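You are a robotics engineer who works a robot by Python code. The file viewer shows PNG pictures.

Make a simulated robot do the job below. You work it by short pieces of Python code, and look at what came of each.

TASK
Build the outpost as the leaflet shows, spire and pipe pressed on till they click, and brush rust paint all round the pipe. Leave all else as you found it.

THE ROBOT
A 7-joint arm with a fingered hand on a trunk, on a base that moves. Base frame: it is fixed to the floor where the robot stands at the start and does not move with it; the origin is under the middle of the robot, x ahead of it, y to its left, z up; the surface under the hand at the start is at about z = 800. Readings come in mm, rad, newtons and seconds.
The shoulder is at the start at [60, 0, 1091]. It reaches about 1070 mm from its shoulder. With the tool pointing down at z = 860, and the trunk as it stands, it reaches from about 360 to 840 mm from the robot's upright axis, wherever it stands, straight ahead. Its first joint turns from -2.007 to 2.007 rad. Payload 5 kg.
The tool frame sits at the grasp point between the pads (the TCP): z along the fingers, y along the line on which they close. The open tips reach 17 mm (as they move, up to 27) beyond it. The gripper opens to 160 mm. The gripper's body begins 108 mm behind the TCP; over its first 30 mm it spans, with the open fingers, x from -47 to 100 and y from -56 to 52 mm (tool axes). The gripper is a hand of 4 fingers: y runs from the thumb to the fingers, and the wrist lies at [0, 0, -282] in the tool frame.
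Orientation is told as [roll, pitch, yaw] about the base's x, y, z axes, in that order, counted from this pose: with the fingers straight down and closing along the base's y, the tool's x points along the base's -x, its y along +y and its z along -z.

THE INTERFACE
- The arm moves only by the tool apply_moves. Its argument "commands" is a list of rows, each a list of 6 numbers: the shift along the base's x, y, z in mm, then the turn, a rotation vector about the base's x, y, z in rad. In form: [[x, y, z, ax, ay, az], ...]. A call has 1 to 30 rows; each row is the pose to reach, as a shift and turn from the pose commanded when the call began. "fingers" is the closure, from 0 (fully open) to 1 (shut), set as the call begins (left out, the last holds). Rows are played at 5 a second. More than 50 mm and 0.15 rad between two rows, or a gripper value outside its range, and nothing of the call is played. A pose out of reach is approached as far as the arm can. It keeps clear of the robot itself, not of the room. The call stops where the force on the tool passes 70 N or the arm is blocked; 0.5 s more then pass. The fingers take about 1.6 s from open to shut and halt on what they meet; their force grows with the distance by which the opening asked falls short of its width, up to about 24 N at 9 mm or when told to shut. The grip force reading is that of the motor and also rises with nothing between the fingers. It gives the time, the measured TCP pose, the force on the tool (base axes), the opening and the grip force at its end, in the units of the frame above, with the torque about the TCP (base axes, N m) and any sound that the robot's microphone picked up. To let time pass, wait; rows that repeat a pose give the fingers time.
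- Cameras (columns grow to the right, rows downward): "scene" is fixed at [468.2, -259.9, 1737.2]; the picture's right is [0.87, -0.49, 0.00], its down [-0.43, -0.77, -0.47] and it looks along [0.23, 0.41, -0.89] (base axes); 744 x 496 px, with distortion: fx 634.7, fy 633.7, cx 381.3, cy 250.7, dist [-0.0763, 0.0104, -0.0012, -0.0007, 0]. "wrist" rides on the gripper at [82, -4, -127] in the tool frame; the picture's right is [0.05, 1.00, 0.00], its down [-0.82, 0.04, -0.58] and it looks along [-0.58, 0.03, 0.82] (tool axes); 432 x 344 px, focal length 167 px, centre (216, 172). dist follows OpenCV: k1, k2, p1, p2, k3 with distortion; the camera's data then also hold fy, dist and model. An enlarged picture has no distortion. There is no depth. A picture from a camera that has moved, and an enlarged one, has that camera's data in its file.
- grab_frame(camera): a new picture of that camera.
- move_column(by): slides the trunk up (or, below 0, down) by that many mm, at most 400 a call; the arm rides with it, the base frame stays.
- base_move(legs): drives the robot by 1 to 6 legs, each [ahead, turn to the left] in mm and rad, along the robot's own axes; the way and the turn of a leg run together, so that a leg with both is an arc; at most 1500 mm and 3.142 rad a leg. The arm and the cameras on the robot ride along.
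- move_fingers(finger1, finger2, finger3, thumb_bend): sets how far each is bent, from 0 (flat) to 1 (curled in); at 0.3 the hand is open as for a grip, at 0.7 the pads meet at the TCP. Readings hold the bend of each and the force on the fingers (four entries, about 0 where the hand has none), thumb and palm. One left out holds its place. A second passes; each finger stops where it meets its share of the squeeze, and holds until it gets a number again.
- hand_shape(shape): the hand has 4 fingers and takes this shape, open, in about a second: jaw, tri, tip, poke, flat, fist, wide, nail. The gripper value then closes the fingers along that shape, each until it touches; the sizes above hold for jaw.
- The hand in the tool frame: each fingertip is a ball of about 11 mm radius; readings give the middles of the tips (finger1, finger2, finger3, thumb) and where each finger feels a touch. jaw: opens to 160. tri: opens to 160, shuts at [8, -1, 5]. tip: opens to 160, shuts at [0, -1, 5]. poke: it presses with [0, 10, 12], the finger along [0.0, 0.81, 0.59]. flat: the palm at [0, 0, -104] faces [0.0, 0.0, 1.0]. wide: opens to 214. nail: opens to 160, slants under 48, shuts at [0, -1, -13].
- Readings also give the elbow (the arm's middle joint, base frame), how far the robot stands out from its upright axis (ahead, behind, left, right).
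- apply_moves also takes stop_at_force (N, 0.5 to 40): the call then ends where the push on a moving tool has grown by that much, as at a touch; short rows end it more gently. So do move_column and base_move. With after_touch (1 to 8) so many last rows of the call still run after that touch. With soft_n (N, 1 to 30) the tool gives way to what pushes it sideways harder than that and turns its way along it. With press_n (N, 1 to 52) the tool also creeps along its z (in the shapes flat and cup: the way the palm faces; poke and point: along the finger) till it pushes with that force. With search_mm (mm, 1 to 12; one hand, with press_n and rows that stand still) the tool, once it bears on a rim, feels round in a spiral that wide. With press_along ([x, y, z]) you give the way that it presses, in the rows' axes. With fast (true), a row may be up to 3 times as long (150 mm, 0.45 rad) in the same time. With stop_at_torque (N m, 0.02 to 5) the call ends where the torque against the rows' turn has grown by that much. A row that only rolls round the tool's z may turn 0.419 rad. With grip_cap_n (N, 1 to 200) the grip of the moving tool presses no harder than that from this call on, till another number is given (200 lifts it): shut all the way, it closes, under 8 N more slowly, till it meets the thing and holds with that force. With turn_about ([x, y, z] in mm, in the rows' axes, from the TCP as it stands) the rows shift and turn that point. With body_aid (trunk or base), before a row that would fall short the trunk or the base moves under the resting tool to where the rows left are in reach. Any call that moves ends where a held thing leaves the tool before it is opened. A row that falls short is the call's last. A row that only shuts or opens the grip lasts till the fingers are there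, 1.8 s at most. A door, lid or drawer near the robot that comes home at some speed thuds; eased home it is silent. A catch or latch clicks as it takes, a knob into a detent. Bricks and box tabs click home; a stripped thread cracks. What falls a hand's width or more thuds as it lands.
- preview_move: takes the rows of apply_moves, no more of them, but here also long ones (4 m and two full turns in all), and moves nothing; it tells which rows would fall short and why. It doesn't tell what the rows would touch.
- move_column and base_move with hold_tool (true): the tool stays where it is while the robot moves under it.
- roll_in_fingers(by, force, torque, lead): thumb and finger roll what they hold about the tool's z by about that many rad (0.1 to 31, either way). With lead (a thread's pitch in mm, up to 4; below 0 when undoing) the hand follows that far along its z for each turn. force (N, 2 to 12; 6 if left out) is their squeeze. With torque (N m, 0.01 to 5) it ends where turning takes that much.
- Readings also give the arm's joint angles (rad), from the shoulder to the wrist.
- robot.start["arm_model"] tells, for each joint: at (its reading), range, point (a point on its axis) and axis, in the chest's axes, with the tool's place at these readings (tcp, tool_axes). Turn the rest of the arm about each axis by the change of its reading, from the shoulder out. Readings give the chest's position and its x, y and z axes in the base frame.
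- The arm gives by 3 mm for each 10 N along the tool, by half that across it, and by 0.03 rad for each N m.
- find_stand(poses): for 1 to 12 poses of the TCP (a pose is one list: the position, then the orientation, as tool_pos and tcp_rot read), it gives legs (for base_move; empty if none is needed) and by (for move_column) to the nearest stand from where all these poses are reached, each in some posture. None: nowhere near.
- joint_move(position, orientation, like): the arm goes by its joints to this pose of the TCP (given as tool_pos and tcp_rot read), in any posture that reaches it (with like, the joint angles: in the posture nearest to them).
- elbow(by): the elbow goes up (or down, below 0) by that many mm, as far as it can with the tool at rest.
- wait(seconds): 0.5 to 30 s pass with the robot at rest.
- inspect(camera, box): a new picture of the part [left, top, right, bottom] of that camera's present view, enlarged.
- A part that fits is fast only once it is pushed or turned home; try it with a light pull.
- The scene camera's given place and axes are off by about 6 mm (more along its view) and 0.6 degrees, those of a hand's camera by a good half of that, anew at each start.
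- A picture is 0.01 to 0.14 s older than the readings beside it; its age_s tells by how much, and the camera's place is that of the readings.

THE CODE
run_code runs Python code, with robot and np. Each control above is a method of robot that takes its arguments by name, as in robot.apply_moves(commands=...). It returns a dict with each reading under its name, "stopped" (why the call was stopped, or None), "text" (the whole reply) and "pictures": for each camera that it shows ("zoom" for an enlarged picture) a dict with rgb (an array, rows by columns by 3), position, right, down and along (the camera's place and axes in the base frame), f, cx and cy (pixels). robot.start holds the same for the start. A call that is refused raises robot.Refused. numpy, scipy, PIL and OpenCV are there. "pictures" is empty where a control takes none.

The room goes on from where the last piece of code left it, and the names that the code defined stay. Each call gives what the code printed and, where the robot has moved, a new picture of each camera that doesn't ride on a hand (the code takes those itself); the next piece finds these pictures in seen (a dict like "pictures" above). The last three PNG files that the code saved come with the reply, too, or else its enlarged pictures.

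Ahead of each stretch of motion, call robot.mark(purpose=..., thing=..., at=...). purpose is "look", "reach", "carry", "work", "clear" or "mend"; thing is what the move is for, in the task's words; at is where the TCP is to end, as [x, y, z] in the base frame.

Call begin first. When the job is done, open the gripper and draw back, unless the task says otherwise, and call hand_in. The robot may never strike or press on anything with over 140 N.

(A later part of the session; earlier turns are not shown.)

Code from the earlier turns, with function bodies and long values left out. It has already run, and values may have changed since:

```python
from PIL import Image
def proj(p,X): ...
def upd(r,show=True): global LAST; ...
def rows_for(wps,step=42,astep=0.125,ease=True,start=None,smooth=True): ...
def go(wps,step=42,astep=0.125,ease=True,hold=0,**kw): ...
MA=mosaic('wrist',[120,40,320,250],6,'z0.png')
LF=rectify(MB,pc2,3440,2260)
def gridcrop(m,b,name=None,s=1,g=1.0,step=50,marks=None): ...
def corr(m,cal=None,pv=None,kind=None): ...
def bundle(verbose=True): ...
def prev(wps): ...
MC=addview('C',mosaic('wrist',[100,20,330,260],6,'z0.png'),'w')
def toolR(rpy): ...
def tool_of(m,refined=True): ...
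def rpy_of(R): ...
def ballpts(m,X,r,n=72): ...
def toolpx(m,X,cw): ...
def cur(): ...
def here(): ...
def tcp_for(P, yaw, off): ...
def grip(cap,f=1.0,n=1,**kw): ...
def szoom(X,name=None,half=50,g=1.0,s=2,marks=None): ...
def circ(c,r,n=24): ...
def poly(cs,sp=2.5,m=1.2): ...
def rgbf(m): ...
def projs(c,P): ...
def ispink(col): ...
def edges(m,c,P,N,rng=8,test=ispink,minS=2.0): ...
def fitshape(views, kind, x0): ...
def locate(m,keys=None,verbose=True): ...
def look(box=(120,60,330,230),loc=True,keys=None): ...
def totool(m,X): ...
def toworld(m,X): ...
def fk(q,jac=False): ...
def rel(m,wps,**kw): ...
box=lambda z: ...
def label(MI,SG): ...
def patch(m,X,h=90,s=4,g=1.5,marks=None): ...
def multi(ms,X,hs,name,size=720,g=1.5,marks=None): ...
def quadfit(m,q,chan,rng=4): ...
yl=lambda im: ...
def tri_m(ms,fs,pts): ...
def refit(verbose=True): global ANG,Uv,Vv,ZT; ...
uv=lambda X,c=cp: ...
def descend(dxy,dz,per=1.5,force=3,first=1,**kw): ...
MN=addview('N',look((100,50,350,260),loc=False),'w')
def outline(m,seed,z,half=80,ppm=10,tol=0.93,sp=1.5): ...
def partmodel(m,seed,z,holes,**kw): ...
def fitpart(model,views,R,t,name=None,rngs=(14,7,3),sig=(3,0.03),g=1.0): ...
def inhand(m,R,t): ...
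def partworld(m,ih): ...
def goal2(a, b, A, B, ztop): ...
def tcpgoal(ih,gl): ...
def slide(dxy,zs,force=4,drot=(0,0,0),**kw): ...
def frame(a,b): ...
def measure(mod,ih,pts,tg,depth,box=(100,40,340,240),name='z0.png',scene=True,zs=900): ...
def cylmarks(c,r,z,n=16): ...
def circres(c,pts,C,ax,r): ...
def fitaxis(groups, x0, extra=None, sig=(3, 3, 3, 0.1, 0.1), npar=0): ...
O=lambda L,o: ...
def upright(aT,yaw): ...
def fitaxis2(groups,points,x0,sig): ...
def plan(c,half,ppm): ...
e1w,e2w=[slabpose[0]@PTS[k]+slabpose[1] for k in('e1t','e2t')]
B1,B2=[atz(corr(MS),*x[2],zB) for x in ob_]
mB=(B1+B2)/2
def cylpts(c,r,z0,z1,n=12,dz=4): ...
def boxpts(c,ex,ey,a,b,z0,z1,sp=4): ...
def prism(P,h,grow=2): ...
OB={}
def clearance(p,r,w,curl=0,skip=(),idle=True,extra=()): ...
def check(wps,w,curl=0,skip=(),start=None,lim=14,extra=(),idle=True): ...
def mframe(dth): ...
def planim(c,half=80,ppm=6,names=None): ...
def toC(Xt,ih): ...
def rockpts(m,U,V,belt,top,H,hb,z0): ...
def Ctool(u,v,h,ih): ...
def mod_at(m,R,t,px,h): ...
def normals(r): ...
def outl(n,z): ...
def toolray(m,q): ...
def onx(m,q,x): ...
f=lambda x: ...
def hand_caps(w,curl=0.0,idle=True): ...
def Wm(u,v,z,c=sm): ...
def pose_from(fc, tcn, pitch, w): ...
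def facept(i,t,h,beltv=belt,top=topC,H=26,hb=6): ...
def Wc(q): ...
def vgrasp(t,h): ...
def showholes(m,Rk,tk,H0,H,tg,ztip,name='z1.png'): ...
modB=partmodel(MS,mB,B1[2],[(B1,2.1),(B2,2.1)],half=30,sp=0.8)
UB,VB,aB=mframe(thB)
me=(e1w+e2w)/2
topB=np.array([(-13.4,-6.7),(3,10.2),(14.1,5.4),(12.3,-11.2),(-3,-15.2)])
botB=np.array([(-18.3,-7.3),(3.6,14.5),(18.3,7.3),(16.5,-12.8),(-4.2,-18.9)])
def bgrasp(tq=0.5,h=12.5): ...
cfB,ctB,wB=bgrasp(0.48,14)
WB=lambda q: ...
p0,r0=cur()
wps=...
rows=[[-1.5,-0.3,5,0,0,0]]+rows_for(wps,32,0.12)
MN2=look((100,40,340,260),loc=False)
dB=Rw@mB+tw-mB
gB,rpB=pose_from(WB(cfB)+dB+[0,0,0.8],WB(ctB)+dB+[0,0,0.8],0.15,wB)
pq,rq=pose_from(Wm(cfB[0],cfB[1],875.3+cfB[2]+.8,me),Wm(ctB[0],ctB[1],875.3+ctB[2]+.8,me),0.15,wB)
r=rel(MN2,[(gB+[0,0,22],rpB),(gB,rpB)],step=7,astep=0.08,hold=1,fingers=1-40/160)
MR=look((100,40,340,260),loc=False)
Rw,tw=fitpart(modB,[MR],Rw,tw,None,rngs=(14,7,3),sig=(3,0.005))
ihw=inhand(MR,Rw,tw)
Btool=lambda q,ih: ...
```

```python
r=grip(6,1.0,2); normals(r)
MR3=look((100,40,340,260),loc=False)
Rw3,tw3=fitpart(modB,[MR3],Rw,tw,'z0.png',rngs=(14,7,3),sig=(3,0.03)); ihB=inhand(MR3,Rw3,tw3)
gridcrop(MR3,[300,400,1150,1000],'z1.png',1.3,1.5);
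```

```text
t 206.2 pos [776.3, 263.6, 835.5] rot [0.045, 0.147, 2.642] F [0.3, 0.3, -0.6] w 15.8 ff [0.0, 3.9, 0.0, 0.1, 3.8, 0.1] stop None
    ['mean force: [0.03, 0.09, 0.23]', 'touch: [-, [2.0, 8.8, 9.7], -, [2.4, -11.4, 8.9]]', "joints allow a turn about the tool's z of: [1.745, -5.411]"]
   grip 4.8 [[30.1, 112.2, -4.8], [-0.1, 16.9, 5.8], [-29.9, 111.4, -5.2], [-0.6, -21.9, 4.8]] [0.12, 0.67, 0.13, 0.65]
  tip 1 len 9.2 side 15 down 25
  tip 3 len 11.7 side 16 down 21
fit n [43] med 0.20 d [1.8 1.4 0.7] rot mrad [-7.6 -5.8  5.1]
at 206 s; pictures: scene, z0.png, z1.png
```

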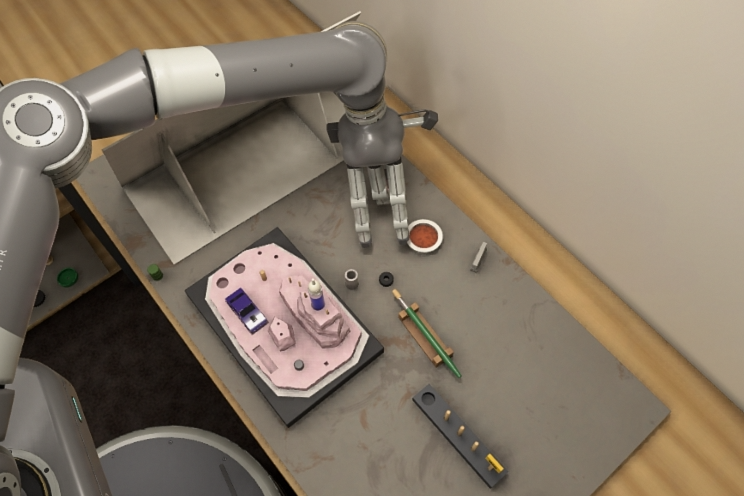

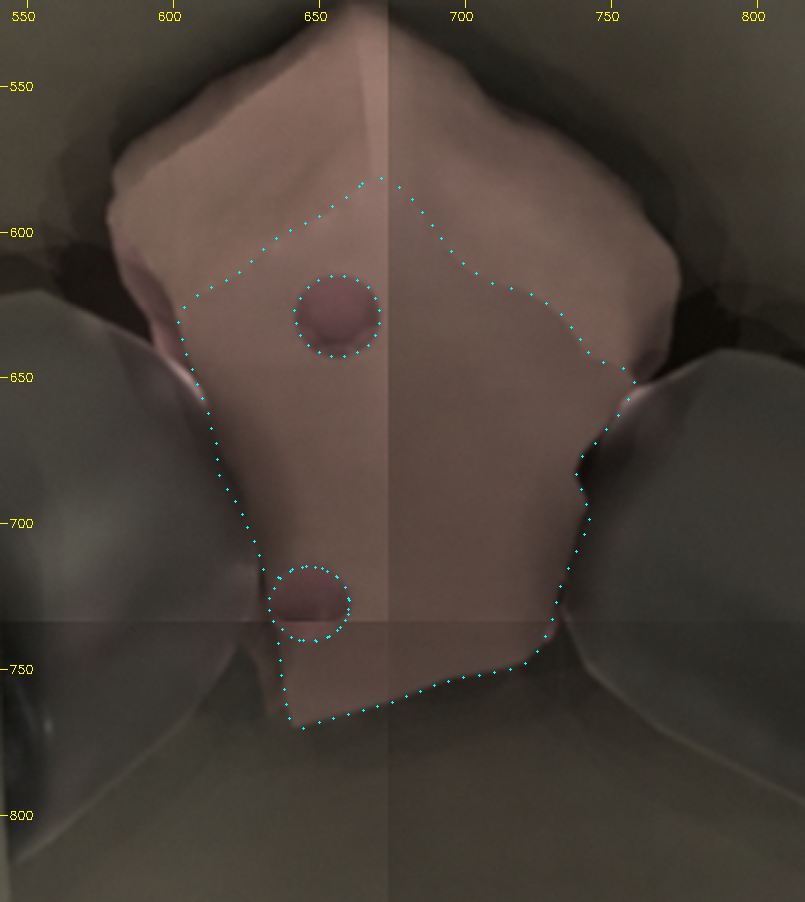

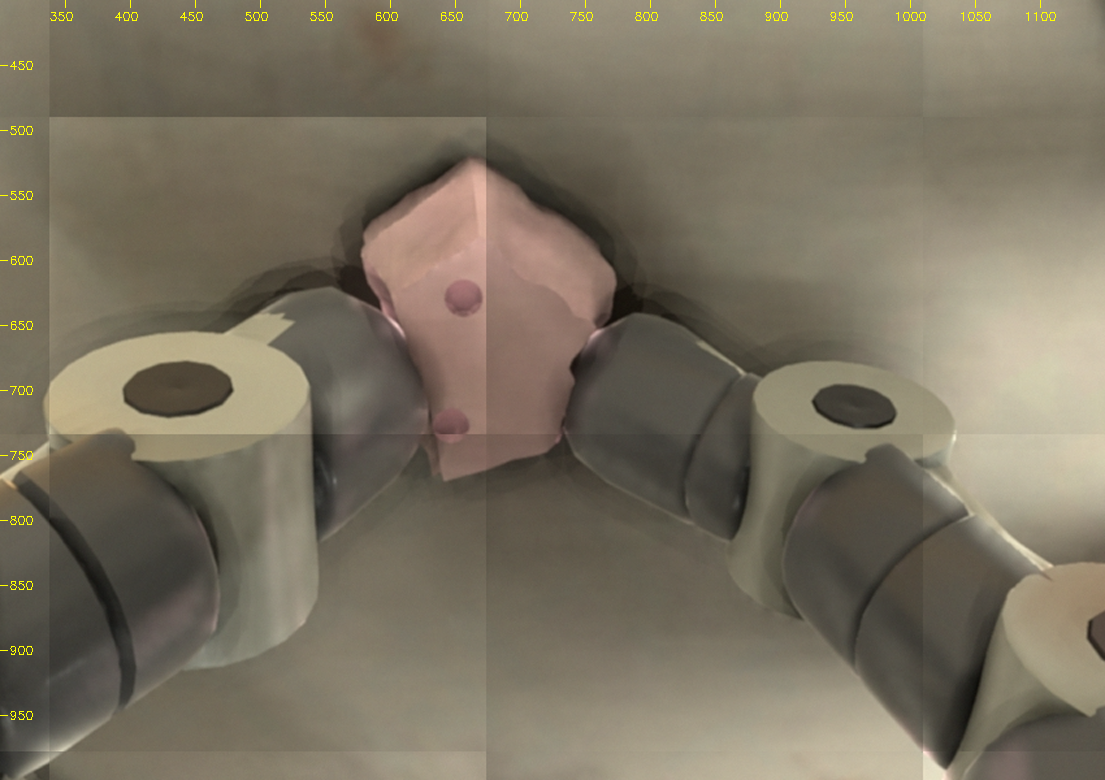

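```python
robot.mark(purpose='carry',thing='smaller small rock',at=[774,263,846])
r=upd(robot.apply_moves(commands=[[0,0,2,0,0,0],[0,0,4.5,0,0,0],[-1,0,7.5,0,0,0],[-2,0,10,0,0,0]])); print(r['fingertips'],r['grip_force']); normals(r)
MR4=look((100,40,340,260),loc=False)
Rw4,tw4=fitpart(modB,[MR4],*partworld(MR4,ihB),'z0.png',rngs=(14,7,3),sig=(3,0.05)); 
gridcrop(MR4,[300,400,1150,1000],'z1.png',1.3,1.5);
```

```text
t 207.4 pos [774.8, 264.4, 844.7] rot [0.047, 0.147, 2.643] F [0.3, -0.6, -0.3] w 15.9 ff [0.0, 4.7, 0.1, 0.1, 4.6, 0.0] stop None
    ['touch: [-, [2.0, 9.2, 8.4], -, [1.6, -11.7, 7.9]]', "joints allow a turn about the tool's z of: [1.745, -5.411]"]
[[30.6, 95.3, 4.4], [-0.1, 16.9, 5.8], [-29.9, 95.7, 4.1], [1.1, -20.8, 3.9]] 5.8
  tip 1 len 8.4 side 15 down 18
  tip 3 len 10.0 side 3 down 24
fit n [28] med 0.23 d [ 0.4 -0.3  1.3] rot mrad [-11.  -13.2   6. ]
at 207 s; pictures: scene, z0.png, z1.png
```

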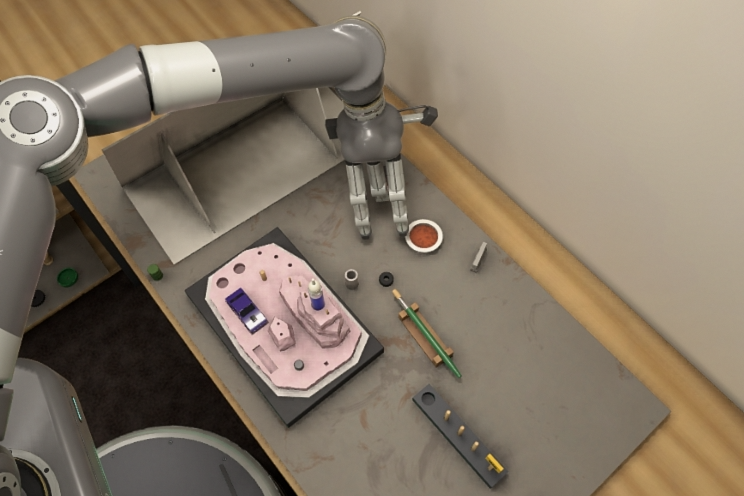

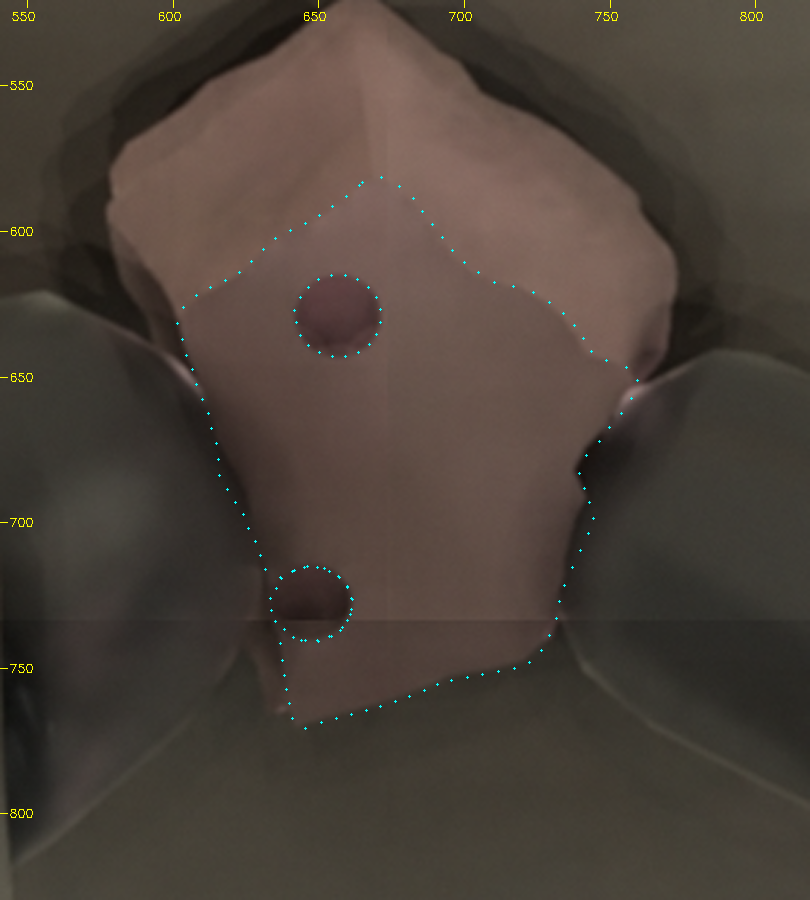

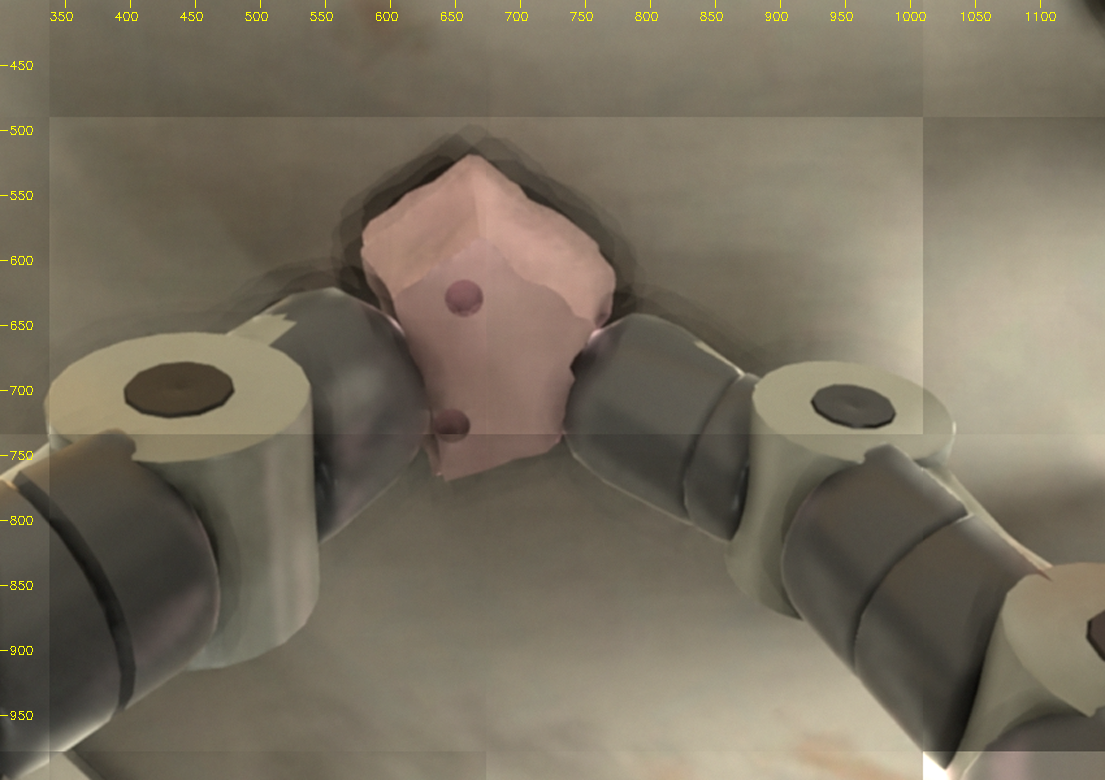

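```python
B12=np.array([B1,B2])
glB=goal2(B1,B2,e2w,e1w,875.3+20); pP,rP=tcpgoal(ihB,glB); rq=rP.as_euler('xyz'); print(pP,rq)
exB=[('rock',Btool([-8,-8,9],ihB),Btool([8,2,9],ihB),11)]
p0,r0=cur(); e0=r0.as_euler('xyz')
wps=[(p0+[-12,2,35],e0),((690,265,925),(e0[0],e0[1],2.5)),((580,245,935),rq),((535,190,932),rq),(pP+[-6,10,26],rq),(pP+[-1,2,21],rq)]
check(wps,16,1.65,skip=('rockB',),extra=exB,lim=25); print(prev(wps+[(pP,rq)]),len(rows_for(wps,28,0.1)))
```

```text
[549.1 148.9 896.3] [0.  0.1 2.3]
clear: {'edow': (4.0, 'rock', [548, 151, 917]), 'rockA': (15.3, 'rock', [548, 151, 917]), 'rockD': (15.4, 'rock', [548, 151, 917]), 'slab': (19.4, 'rock', [548, 151, 917]), 'dish': (19.6, 'idle30', [771, 263, 853]), 'dowels': (24.5, 'rock', [548, 151, 917])}
every row is in reach 14
at 207 s; pictures: scene
```

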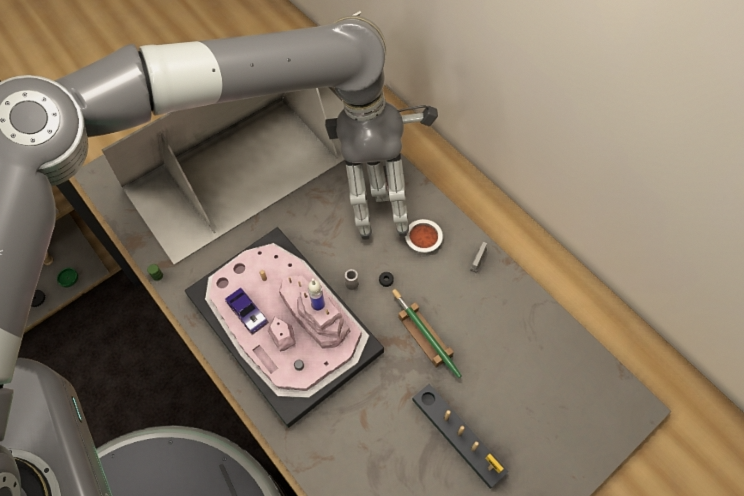

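```python
SE=szoom(me,None,14); c=corr(SE)
mk=[np.r_[e[:2],z] for e in(e1w,e2w) for z in(875.3,889.2)]
gridcrop(SE,[40,20,200,150],'z1.png',6,1.0,step=20,marks=[proj(c,X) for X in mk])
robot.mark(purpose='carry',thing='smaller small rock',at=[float(x) for x in pP])
r=go(wps,step=28,astep=0.1,hold=1); normals(r)
m,Rk,tk,err=measure(modB,ihB,[B1,B2],[e2w,e1w],20,name='z0.png')
gridcrop(m,[0,0,9999,9999],'z2.png',0.9,1.1);
```

```text
t 210.8 pos [545.8, 152.4, 918.1] rot [0.038, 0.14, 2.292] F [0.1, -0.1, -0.1] w 15.8 ff [0.0, 4.6, 0.1, 0.1, 4.6, 0.1] stop None
    ['touch: [-, [2.6, 9.7, 8.5], -, [1.7, -11.7, 7.8]]', "joints allow a turn about the tool's z of: [2.269, -5.76]"]
  tip 1 len 8.1 side 21 down 19
  tip 3 len 9.9 side 4 down 23
locate n 106 med 0.24 pv [0.2 0.  1.8] [-0.5 -0.7 -1.7]
fit n [88] med 0.20 d [ 0.   0.  -0.5] rot mrad [  8.5 -19.9   2.5]
fit n [87, 72] med 0.24 d [-0.1  0.1 -0.4] rot mrad [ 2.8  5.4 -1. ]
top z [916.9 916.9] err top [-3.9  2.3 -3.9  2.4] err bottom [-3.5  2.5 -3.5  2.6] tilt [-18.5 -10.2]
at 211 s; pictures: scene, z1.png, z0.png, z2.png
```

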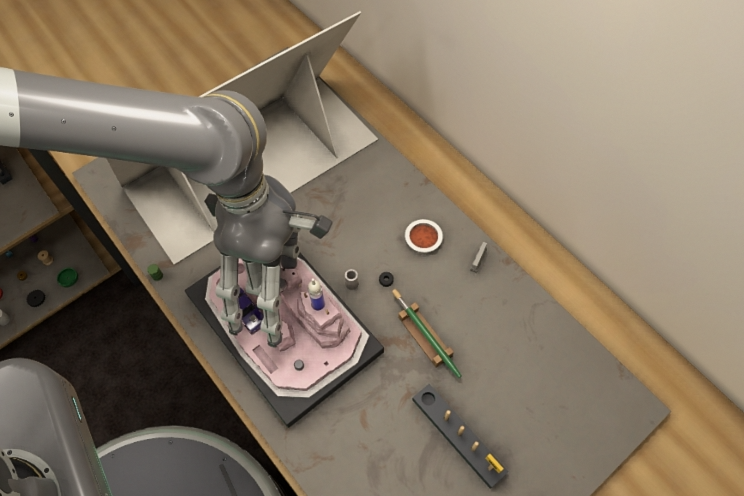

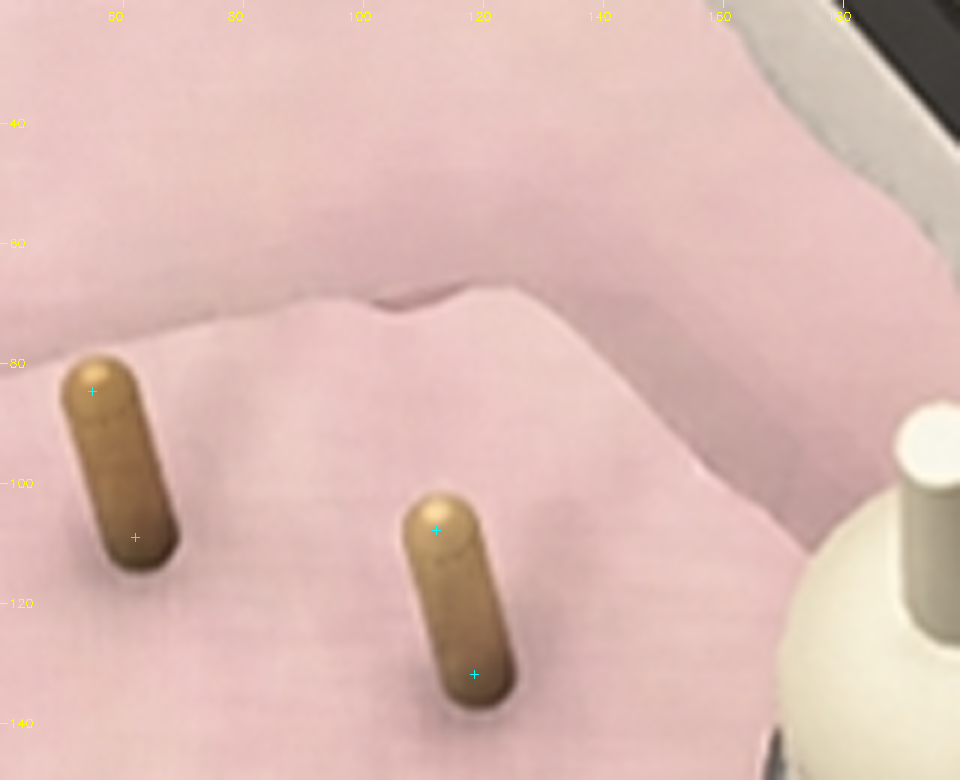

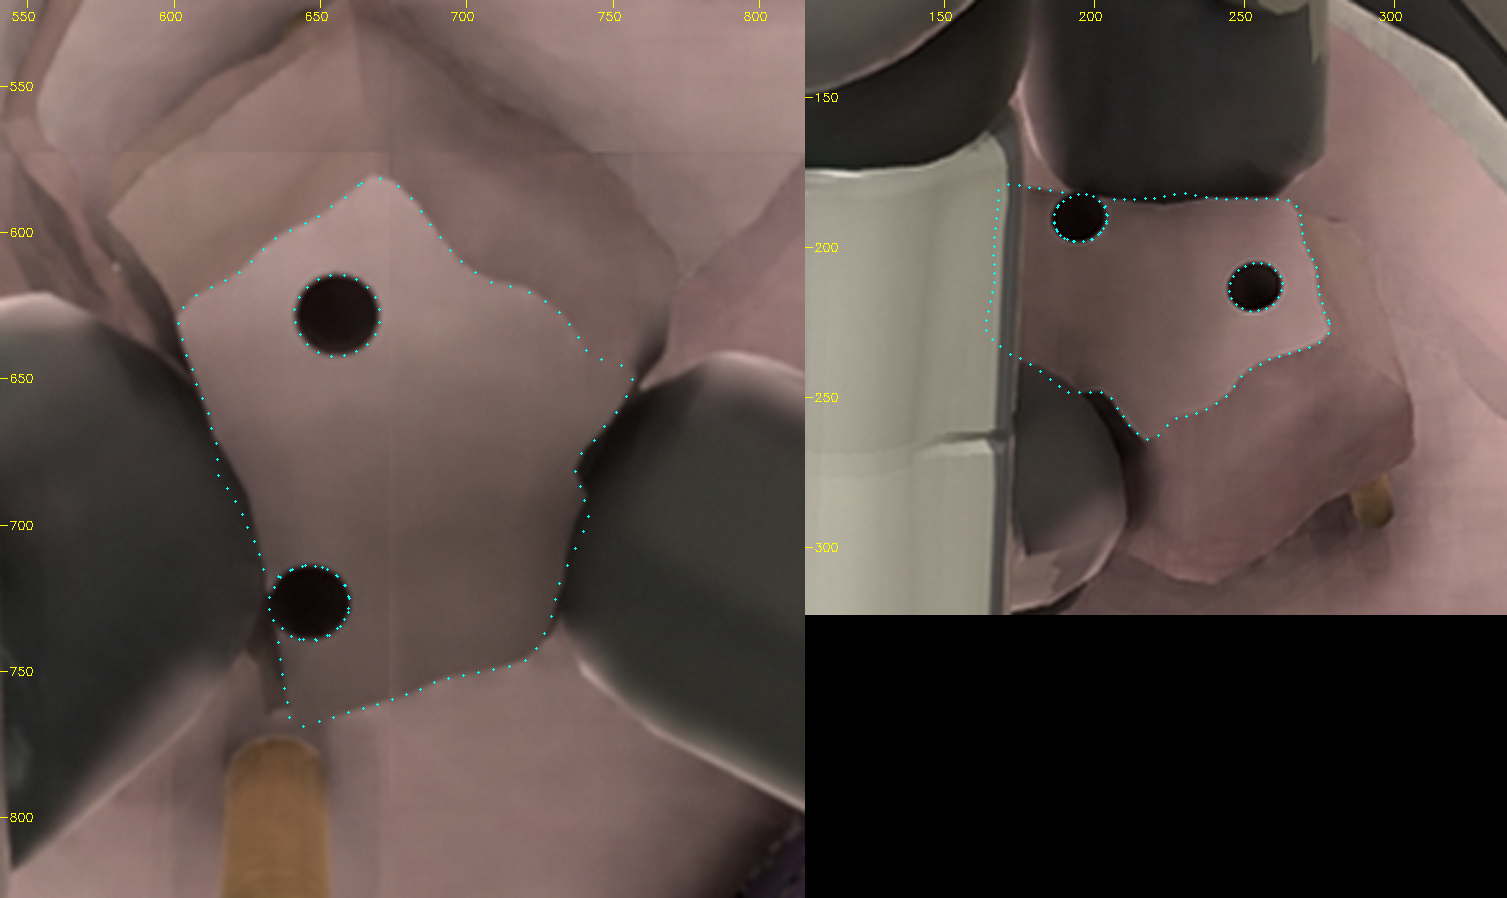

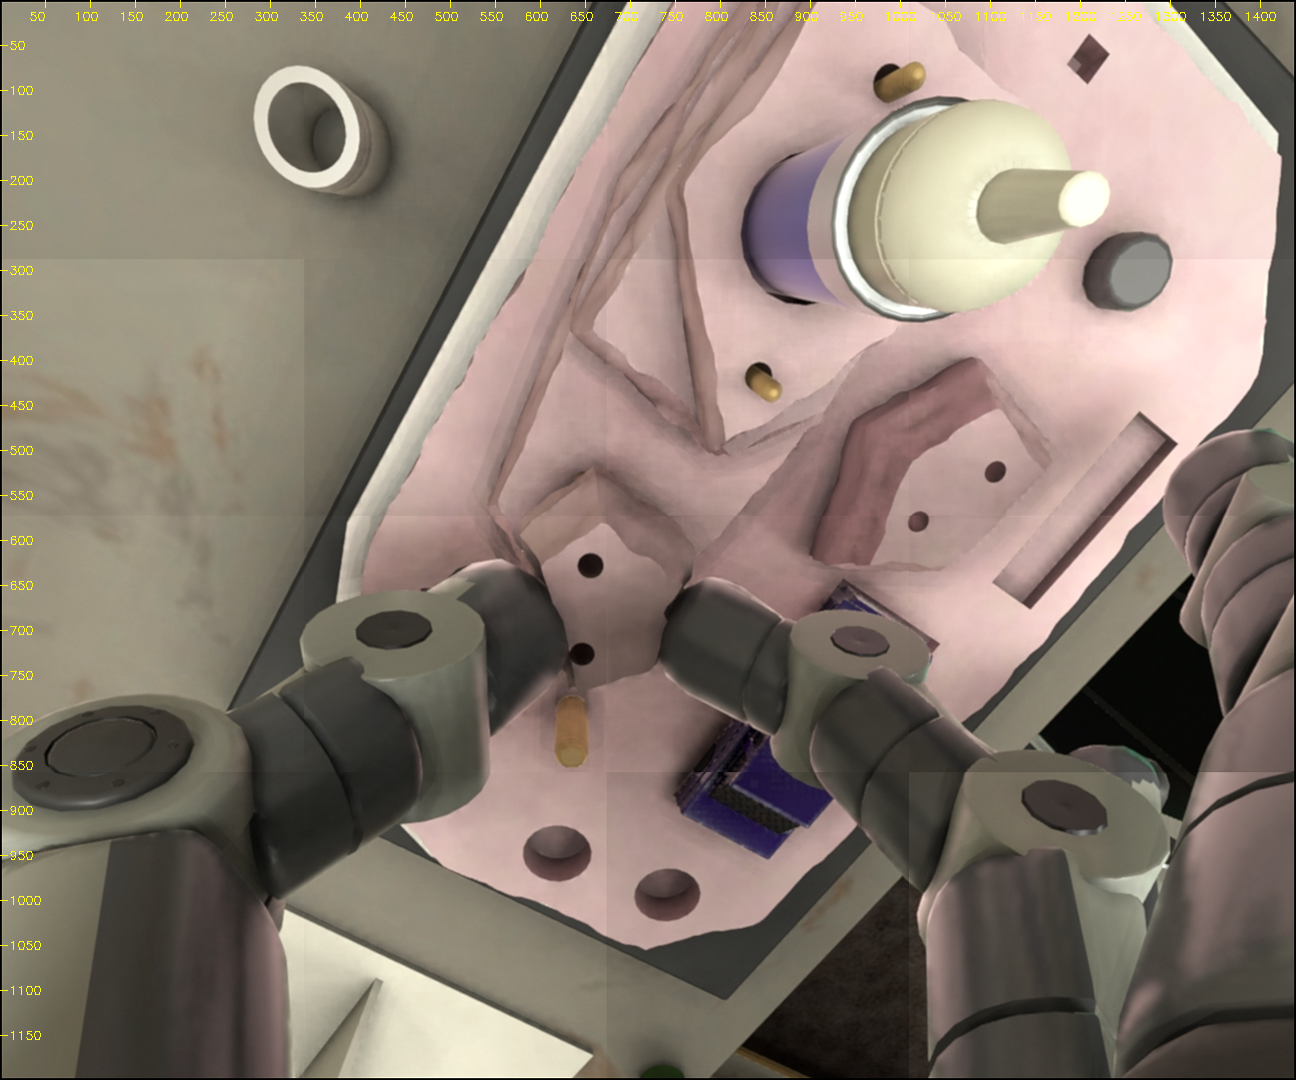

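```python
MPIPE=m
e1c,e2c=e1w+[0.22,-0.12,0],e2w+[0.22,-0.12,0]
ihB=inhand(m,Rk,tk)
r=upd(robot.apply_moves(commands=[[1.6,-1.2,-2,0,0,0],[3.1,-2.2,-4,0,0,0],[3.1,-2.2,-4,0,0,0]]))
m,Rk,tk,err=measure(modB,ihB,[B1,B2],[e2c,e1c],20,name='z0.png')
```

```text
t 211.7 pos [550.7, 150.0, 912.7] rot [0.038, 0.14, 2.292] F [-0.7, -0.2, -0.3] w 15.8 ff [0.0, 4.6, 0.1, 0.0, 4.6, 0.0] stop None
    ['touch: [-, [1.7, 9.8, 9.0], -, [2.0, -11.7, 8.0]]', "joints allow a turn about the tool's z of: [2.269, -5.76]"]
locate n 111 med 0.23 pv [-1.7 -0.9 -0.1] [-0.8  1.2 -1.6]
fit n [83] med 0.20 d [ 0.1 -0.1  0.4] rot mrad [ 1.9 -6.4  0.6]
fit n [82, 67] med 0.04 d [-0.2  0.2 -0.6] rot mrad [9.  9.5 0.4]
top z [912.8 912.7] err top [ 0.4 -0.2  0.4 -0.1] err bottom [0.7 0.2 0.8 0.3] tilt [-16.6 -20.2]
at 212 s; pictures: scene, z0.png
```

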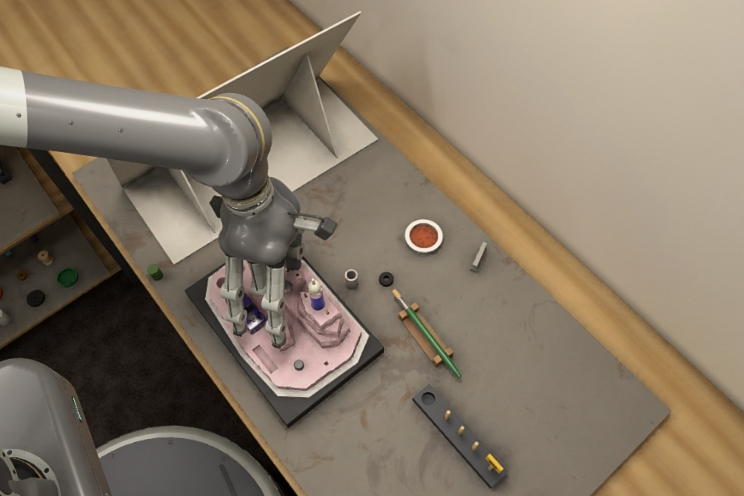

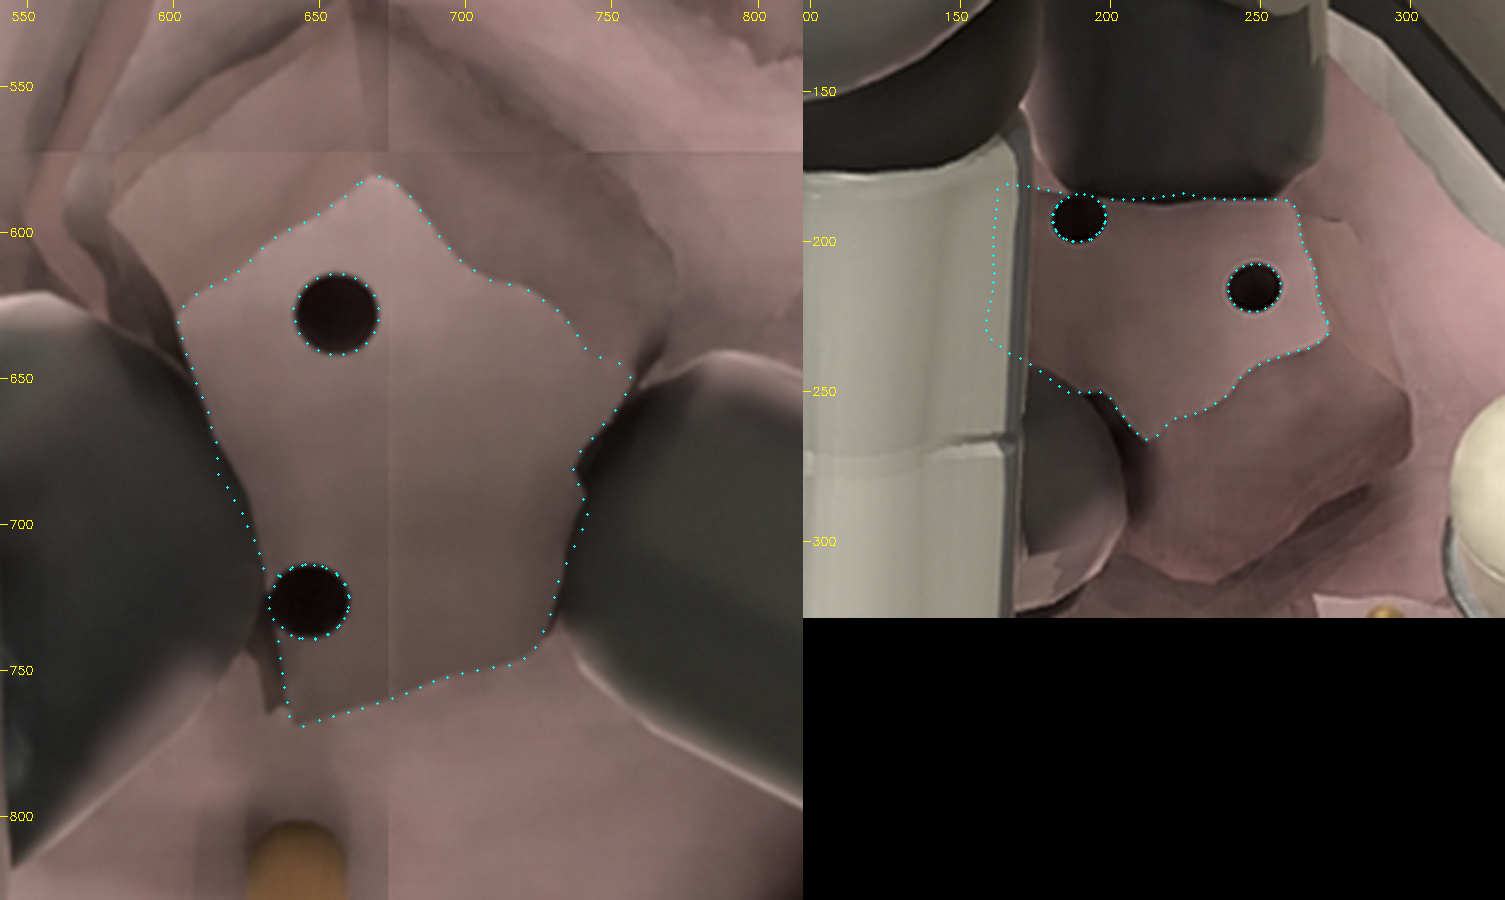

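```python
r=slide((-0.45,-0.05),[0.8,1.6,2.4,3.2,4,5,6,7.5,9,11,13,15,16.5,17.5,18.2],force=2.5); normals(r)
m,Rk,tk,err=measure(modB,ihB,[B1,B2],[e2c,e1c],20,name='z0.png')
```

```text
t 214.8 pos [551.3, 149.9, 897.9] rot [0.039, 0.14, 2.292] F [-1.0, -0.1, -0.4] w 15.1 ff [0.0, 4.1, 0.0, 0.0, 3.5, 0.1] stop stopped in row 13: the force on the tool changed by as much as was asked; the commanded pose now lies on the row's line, as far along as the tool got
    ['touch: [-, [1.8, 7.5, 7.7], -, [2.2, -10.6, 7.4]]', "joints allow a turn about the tool's z of: [2.094, -5.76]", "stopped in row 13: the force on the tool changed by as much as was asked; the commanded pose now lies on the row's line, as far along as the tool got"]
  tip 1 len 6.7 side 18 down 9
  tip 3 len 10.9 side 12 down 24
locate n 119 med 0.22 pv [-1.1 -0.8  0.3] [ 0.5  0.8 -0.2]
fit n [59] med 0.18 d [ 1.8 -0.5 -1.8] rot mrad [  0.3   0.6 -10.6]
fit n [64, 59] med 0.20 d [-0.2  0.2 -0.3] rot mrad [43.1 41.   0.5]
top z [896.6 895.7] err top [ 2.8 -1.3  2.6 -1.2] err bottom [ 2.3 -0.2  2.1 -0.2] tilt [ 22.6 -52.5]
at 215 s; pictures: scene, z0.png
```

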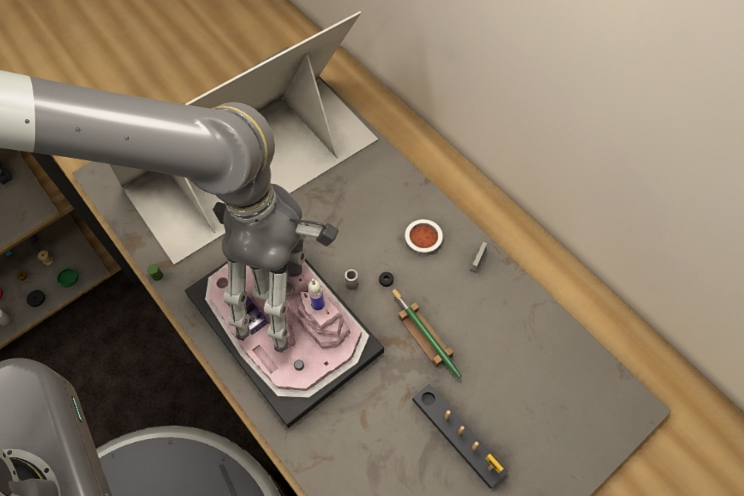

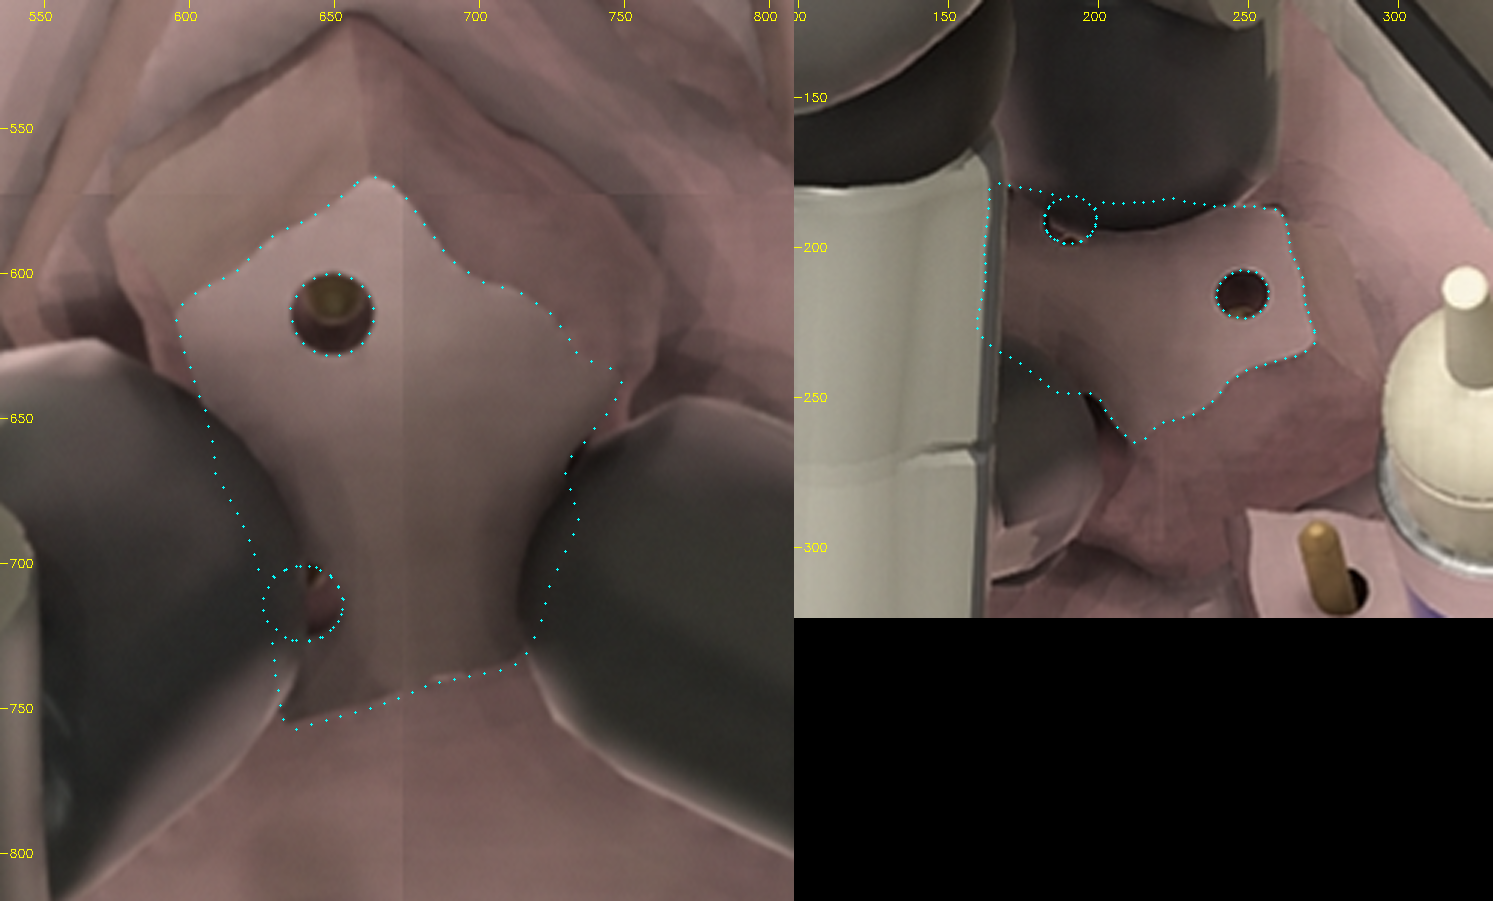

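```python
robot.mark(purpose='clear',thing='smaller small rock',at=[550,150,900])
r=upd(robot.apply_moves(commands=[[-0.8,0.3,0.5,0,0,0],[-0.8,0.3,1.5,0,0,0],[-0.8,0.3,3,0,0,0]],fingers=1-30/160))
m=look((100,40,340,240)); S=szoom([556,130,890],None,34)
Rk,tk=fitpart(modB,[m,S],Rk,tk,'z0.png',rngs=(10,5,3)); print(B12@Rk.T+tk,Rk[:2,2]*1000, e2c,e1c)
gridcrop(S,[0,0,9999,9999],'z1.png',2.4,1.2);
```

```text
t 216.6 pos [551.8, 148.1, 901.9] rot [0.038, 0.14, 2.292] F [0.1, -0.1, 0.0] w 31.1 ff [0.1, 0.1, 0.0, 0.0, 0.1, 0.0] stop None
    ["joints allow a turn about the tool's z of: [2.094, -5.76]"]
locate n 124 med 0.24 pv [-0.7 -1.3  1. ] [ 1.   0.1 -1.6]
fit n [116, 116] med 0.25 d [-0.6  0.2 -0.8] rot mrad [-52.6 -31.1   3.1]
[[555.6 152.7 895.3]
 [565.  140.3 895.4]] [-8.4  0.1] [553.5 153.9 889.3] [563.  141.3 889.1]
at 217 s; pictures: scene, z0.png, z1.png
```

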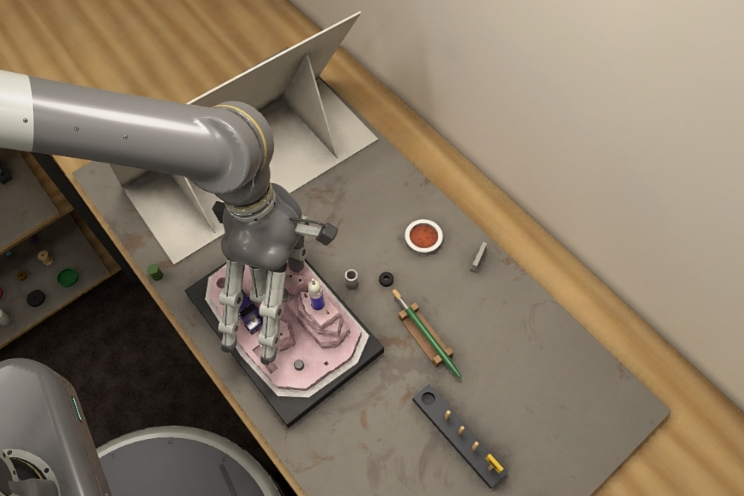

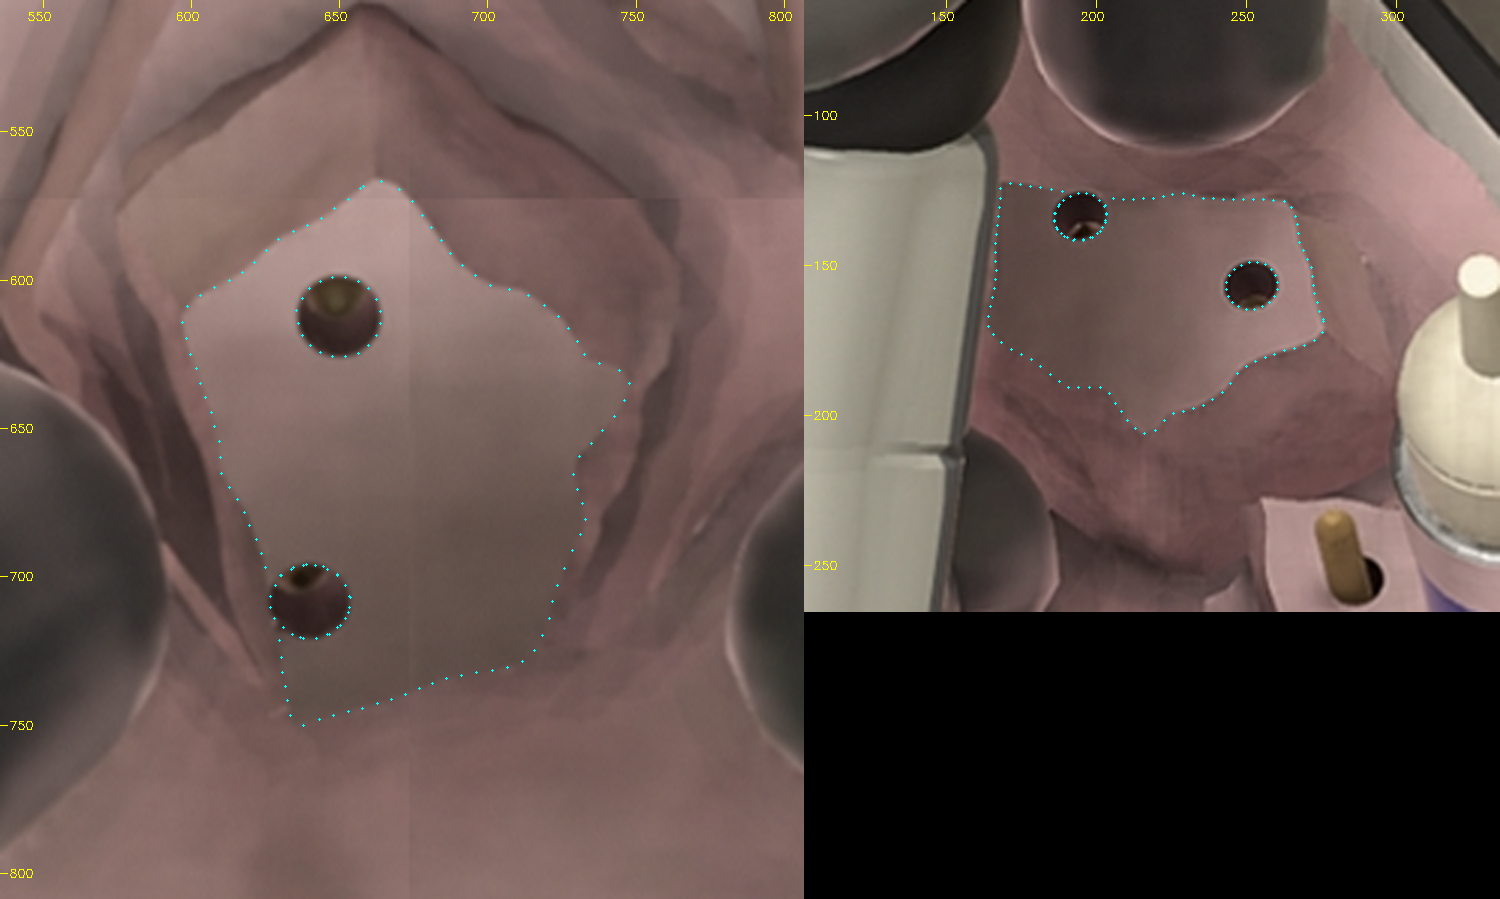

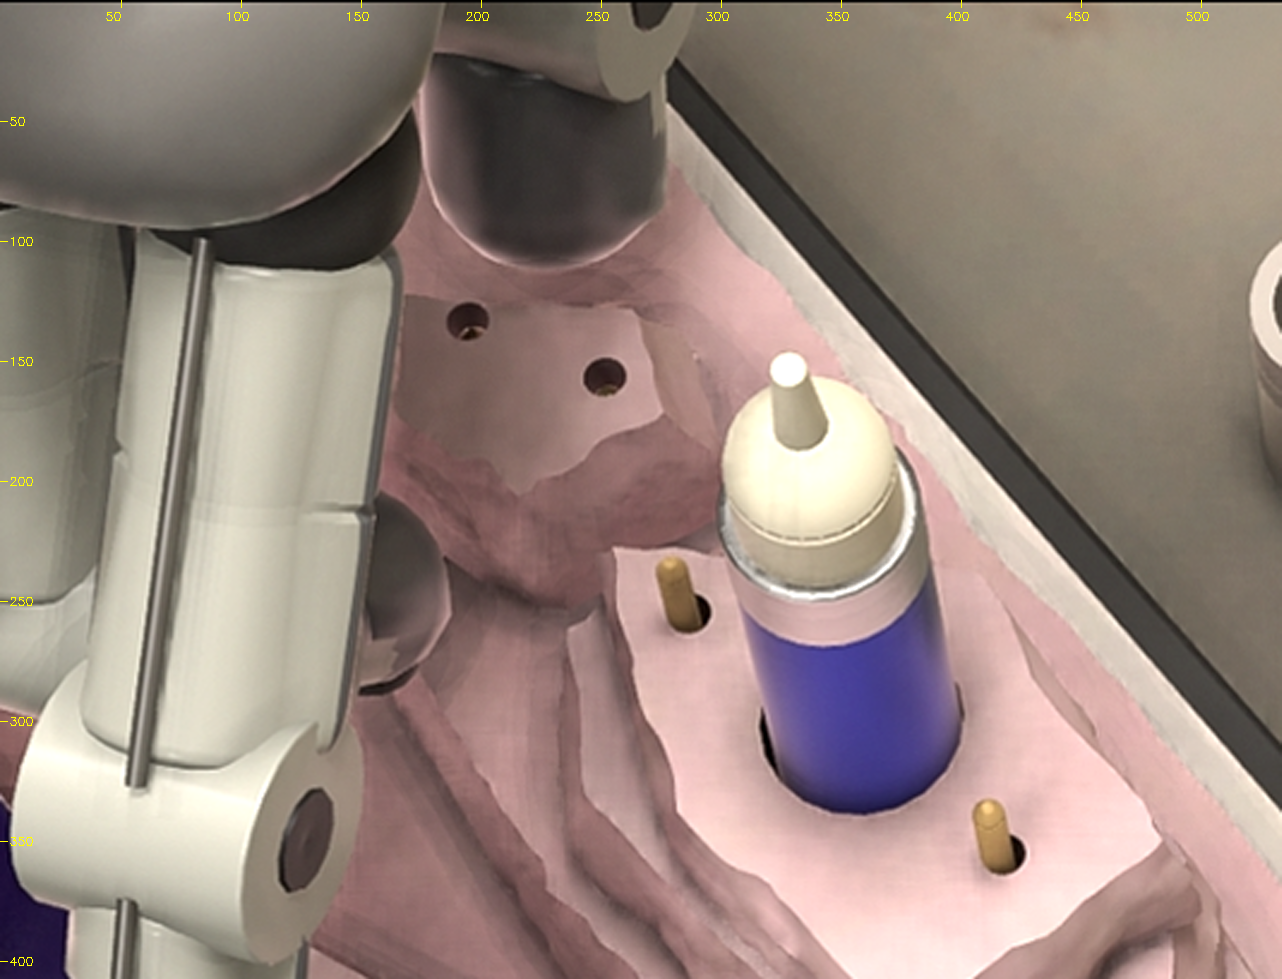

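```python
OB['rockB']=rockpts(Rk@mB+tk,Rk@UB*[1,1,0],Rk@VB*[1,1,0],botB,topB,20,6,875.3); OB.pop('edow'); OB.pop('sdow')
print(type(LF),getattr(LF,'shape',None))
Image.fromarray(LF).save('z0.png')
Xb=np.array([848,72,823.])
SBR=szoom(Xb,None,24)
ms=[(k,v) for k,v in globals().items() if isinstance(v,dict) and 'rgb' in v and 'kind' in v and k[0] in 'MS' and k!='m']
for k,m_ in ms:
    c=corr(m_); d=Xb-c['position']; z=d@c['along']
    if z<=0: continue
    u,v=proj(c,Xb); H,W=m_['rgb'].shape[:2]
    if 0<u<W and 0<v<H: print(k,'dist %.0f'%np.linalg.norm(d),'elev %.0f'%np.degrees(np.arcsin(-d[2]/np.linalg.norm(d))),'az %.0f'%np.degrees(np.arctan2(d[1],d[0])),'px/mm %.1f'%(c['f']/z),round(u),round(v))
fs=multi([SBR,MC,MN,MA],Xb,[120,90,200,70],'z1.png',size=700,g=1.2)
```

```text
<class 'numpy.ndarray'> (2260, 3440, 3)
MA dist 593 elev 40 az -8 px/mm 1.8 777 1044
MB dist 822 elev 33 az -53 px/mm 1.3 614 988
MS dist 1040 elev 61 az 42 px/mm 3.7 2106 632
MC dist 524 elev 42 az -23 px/mm 2.0 962 1104
MD dist 497 elev 21 az 36 px/mm 2.8 1524 1336
MN dist 253 elev 49 az 55 px/mm 4.2 1079 721
MO dist 214 elev 41 az 55 px/mm 5.2 1024 804
MU dist 448 elev 40 az -14 px/mm 2.6 1266 662
SBR dist 1040 elev 61 az 42 px/mm 3.7 168 158
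at 217 s; pictures: z1.png
```

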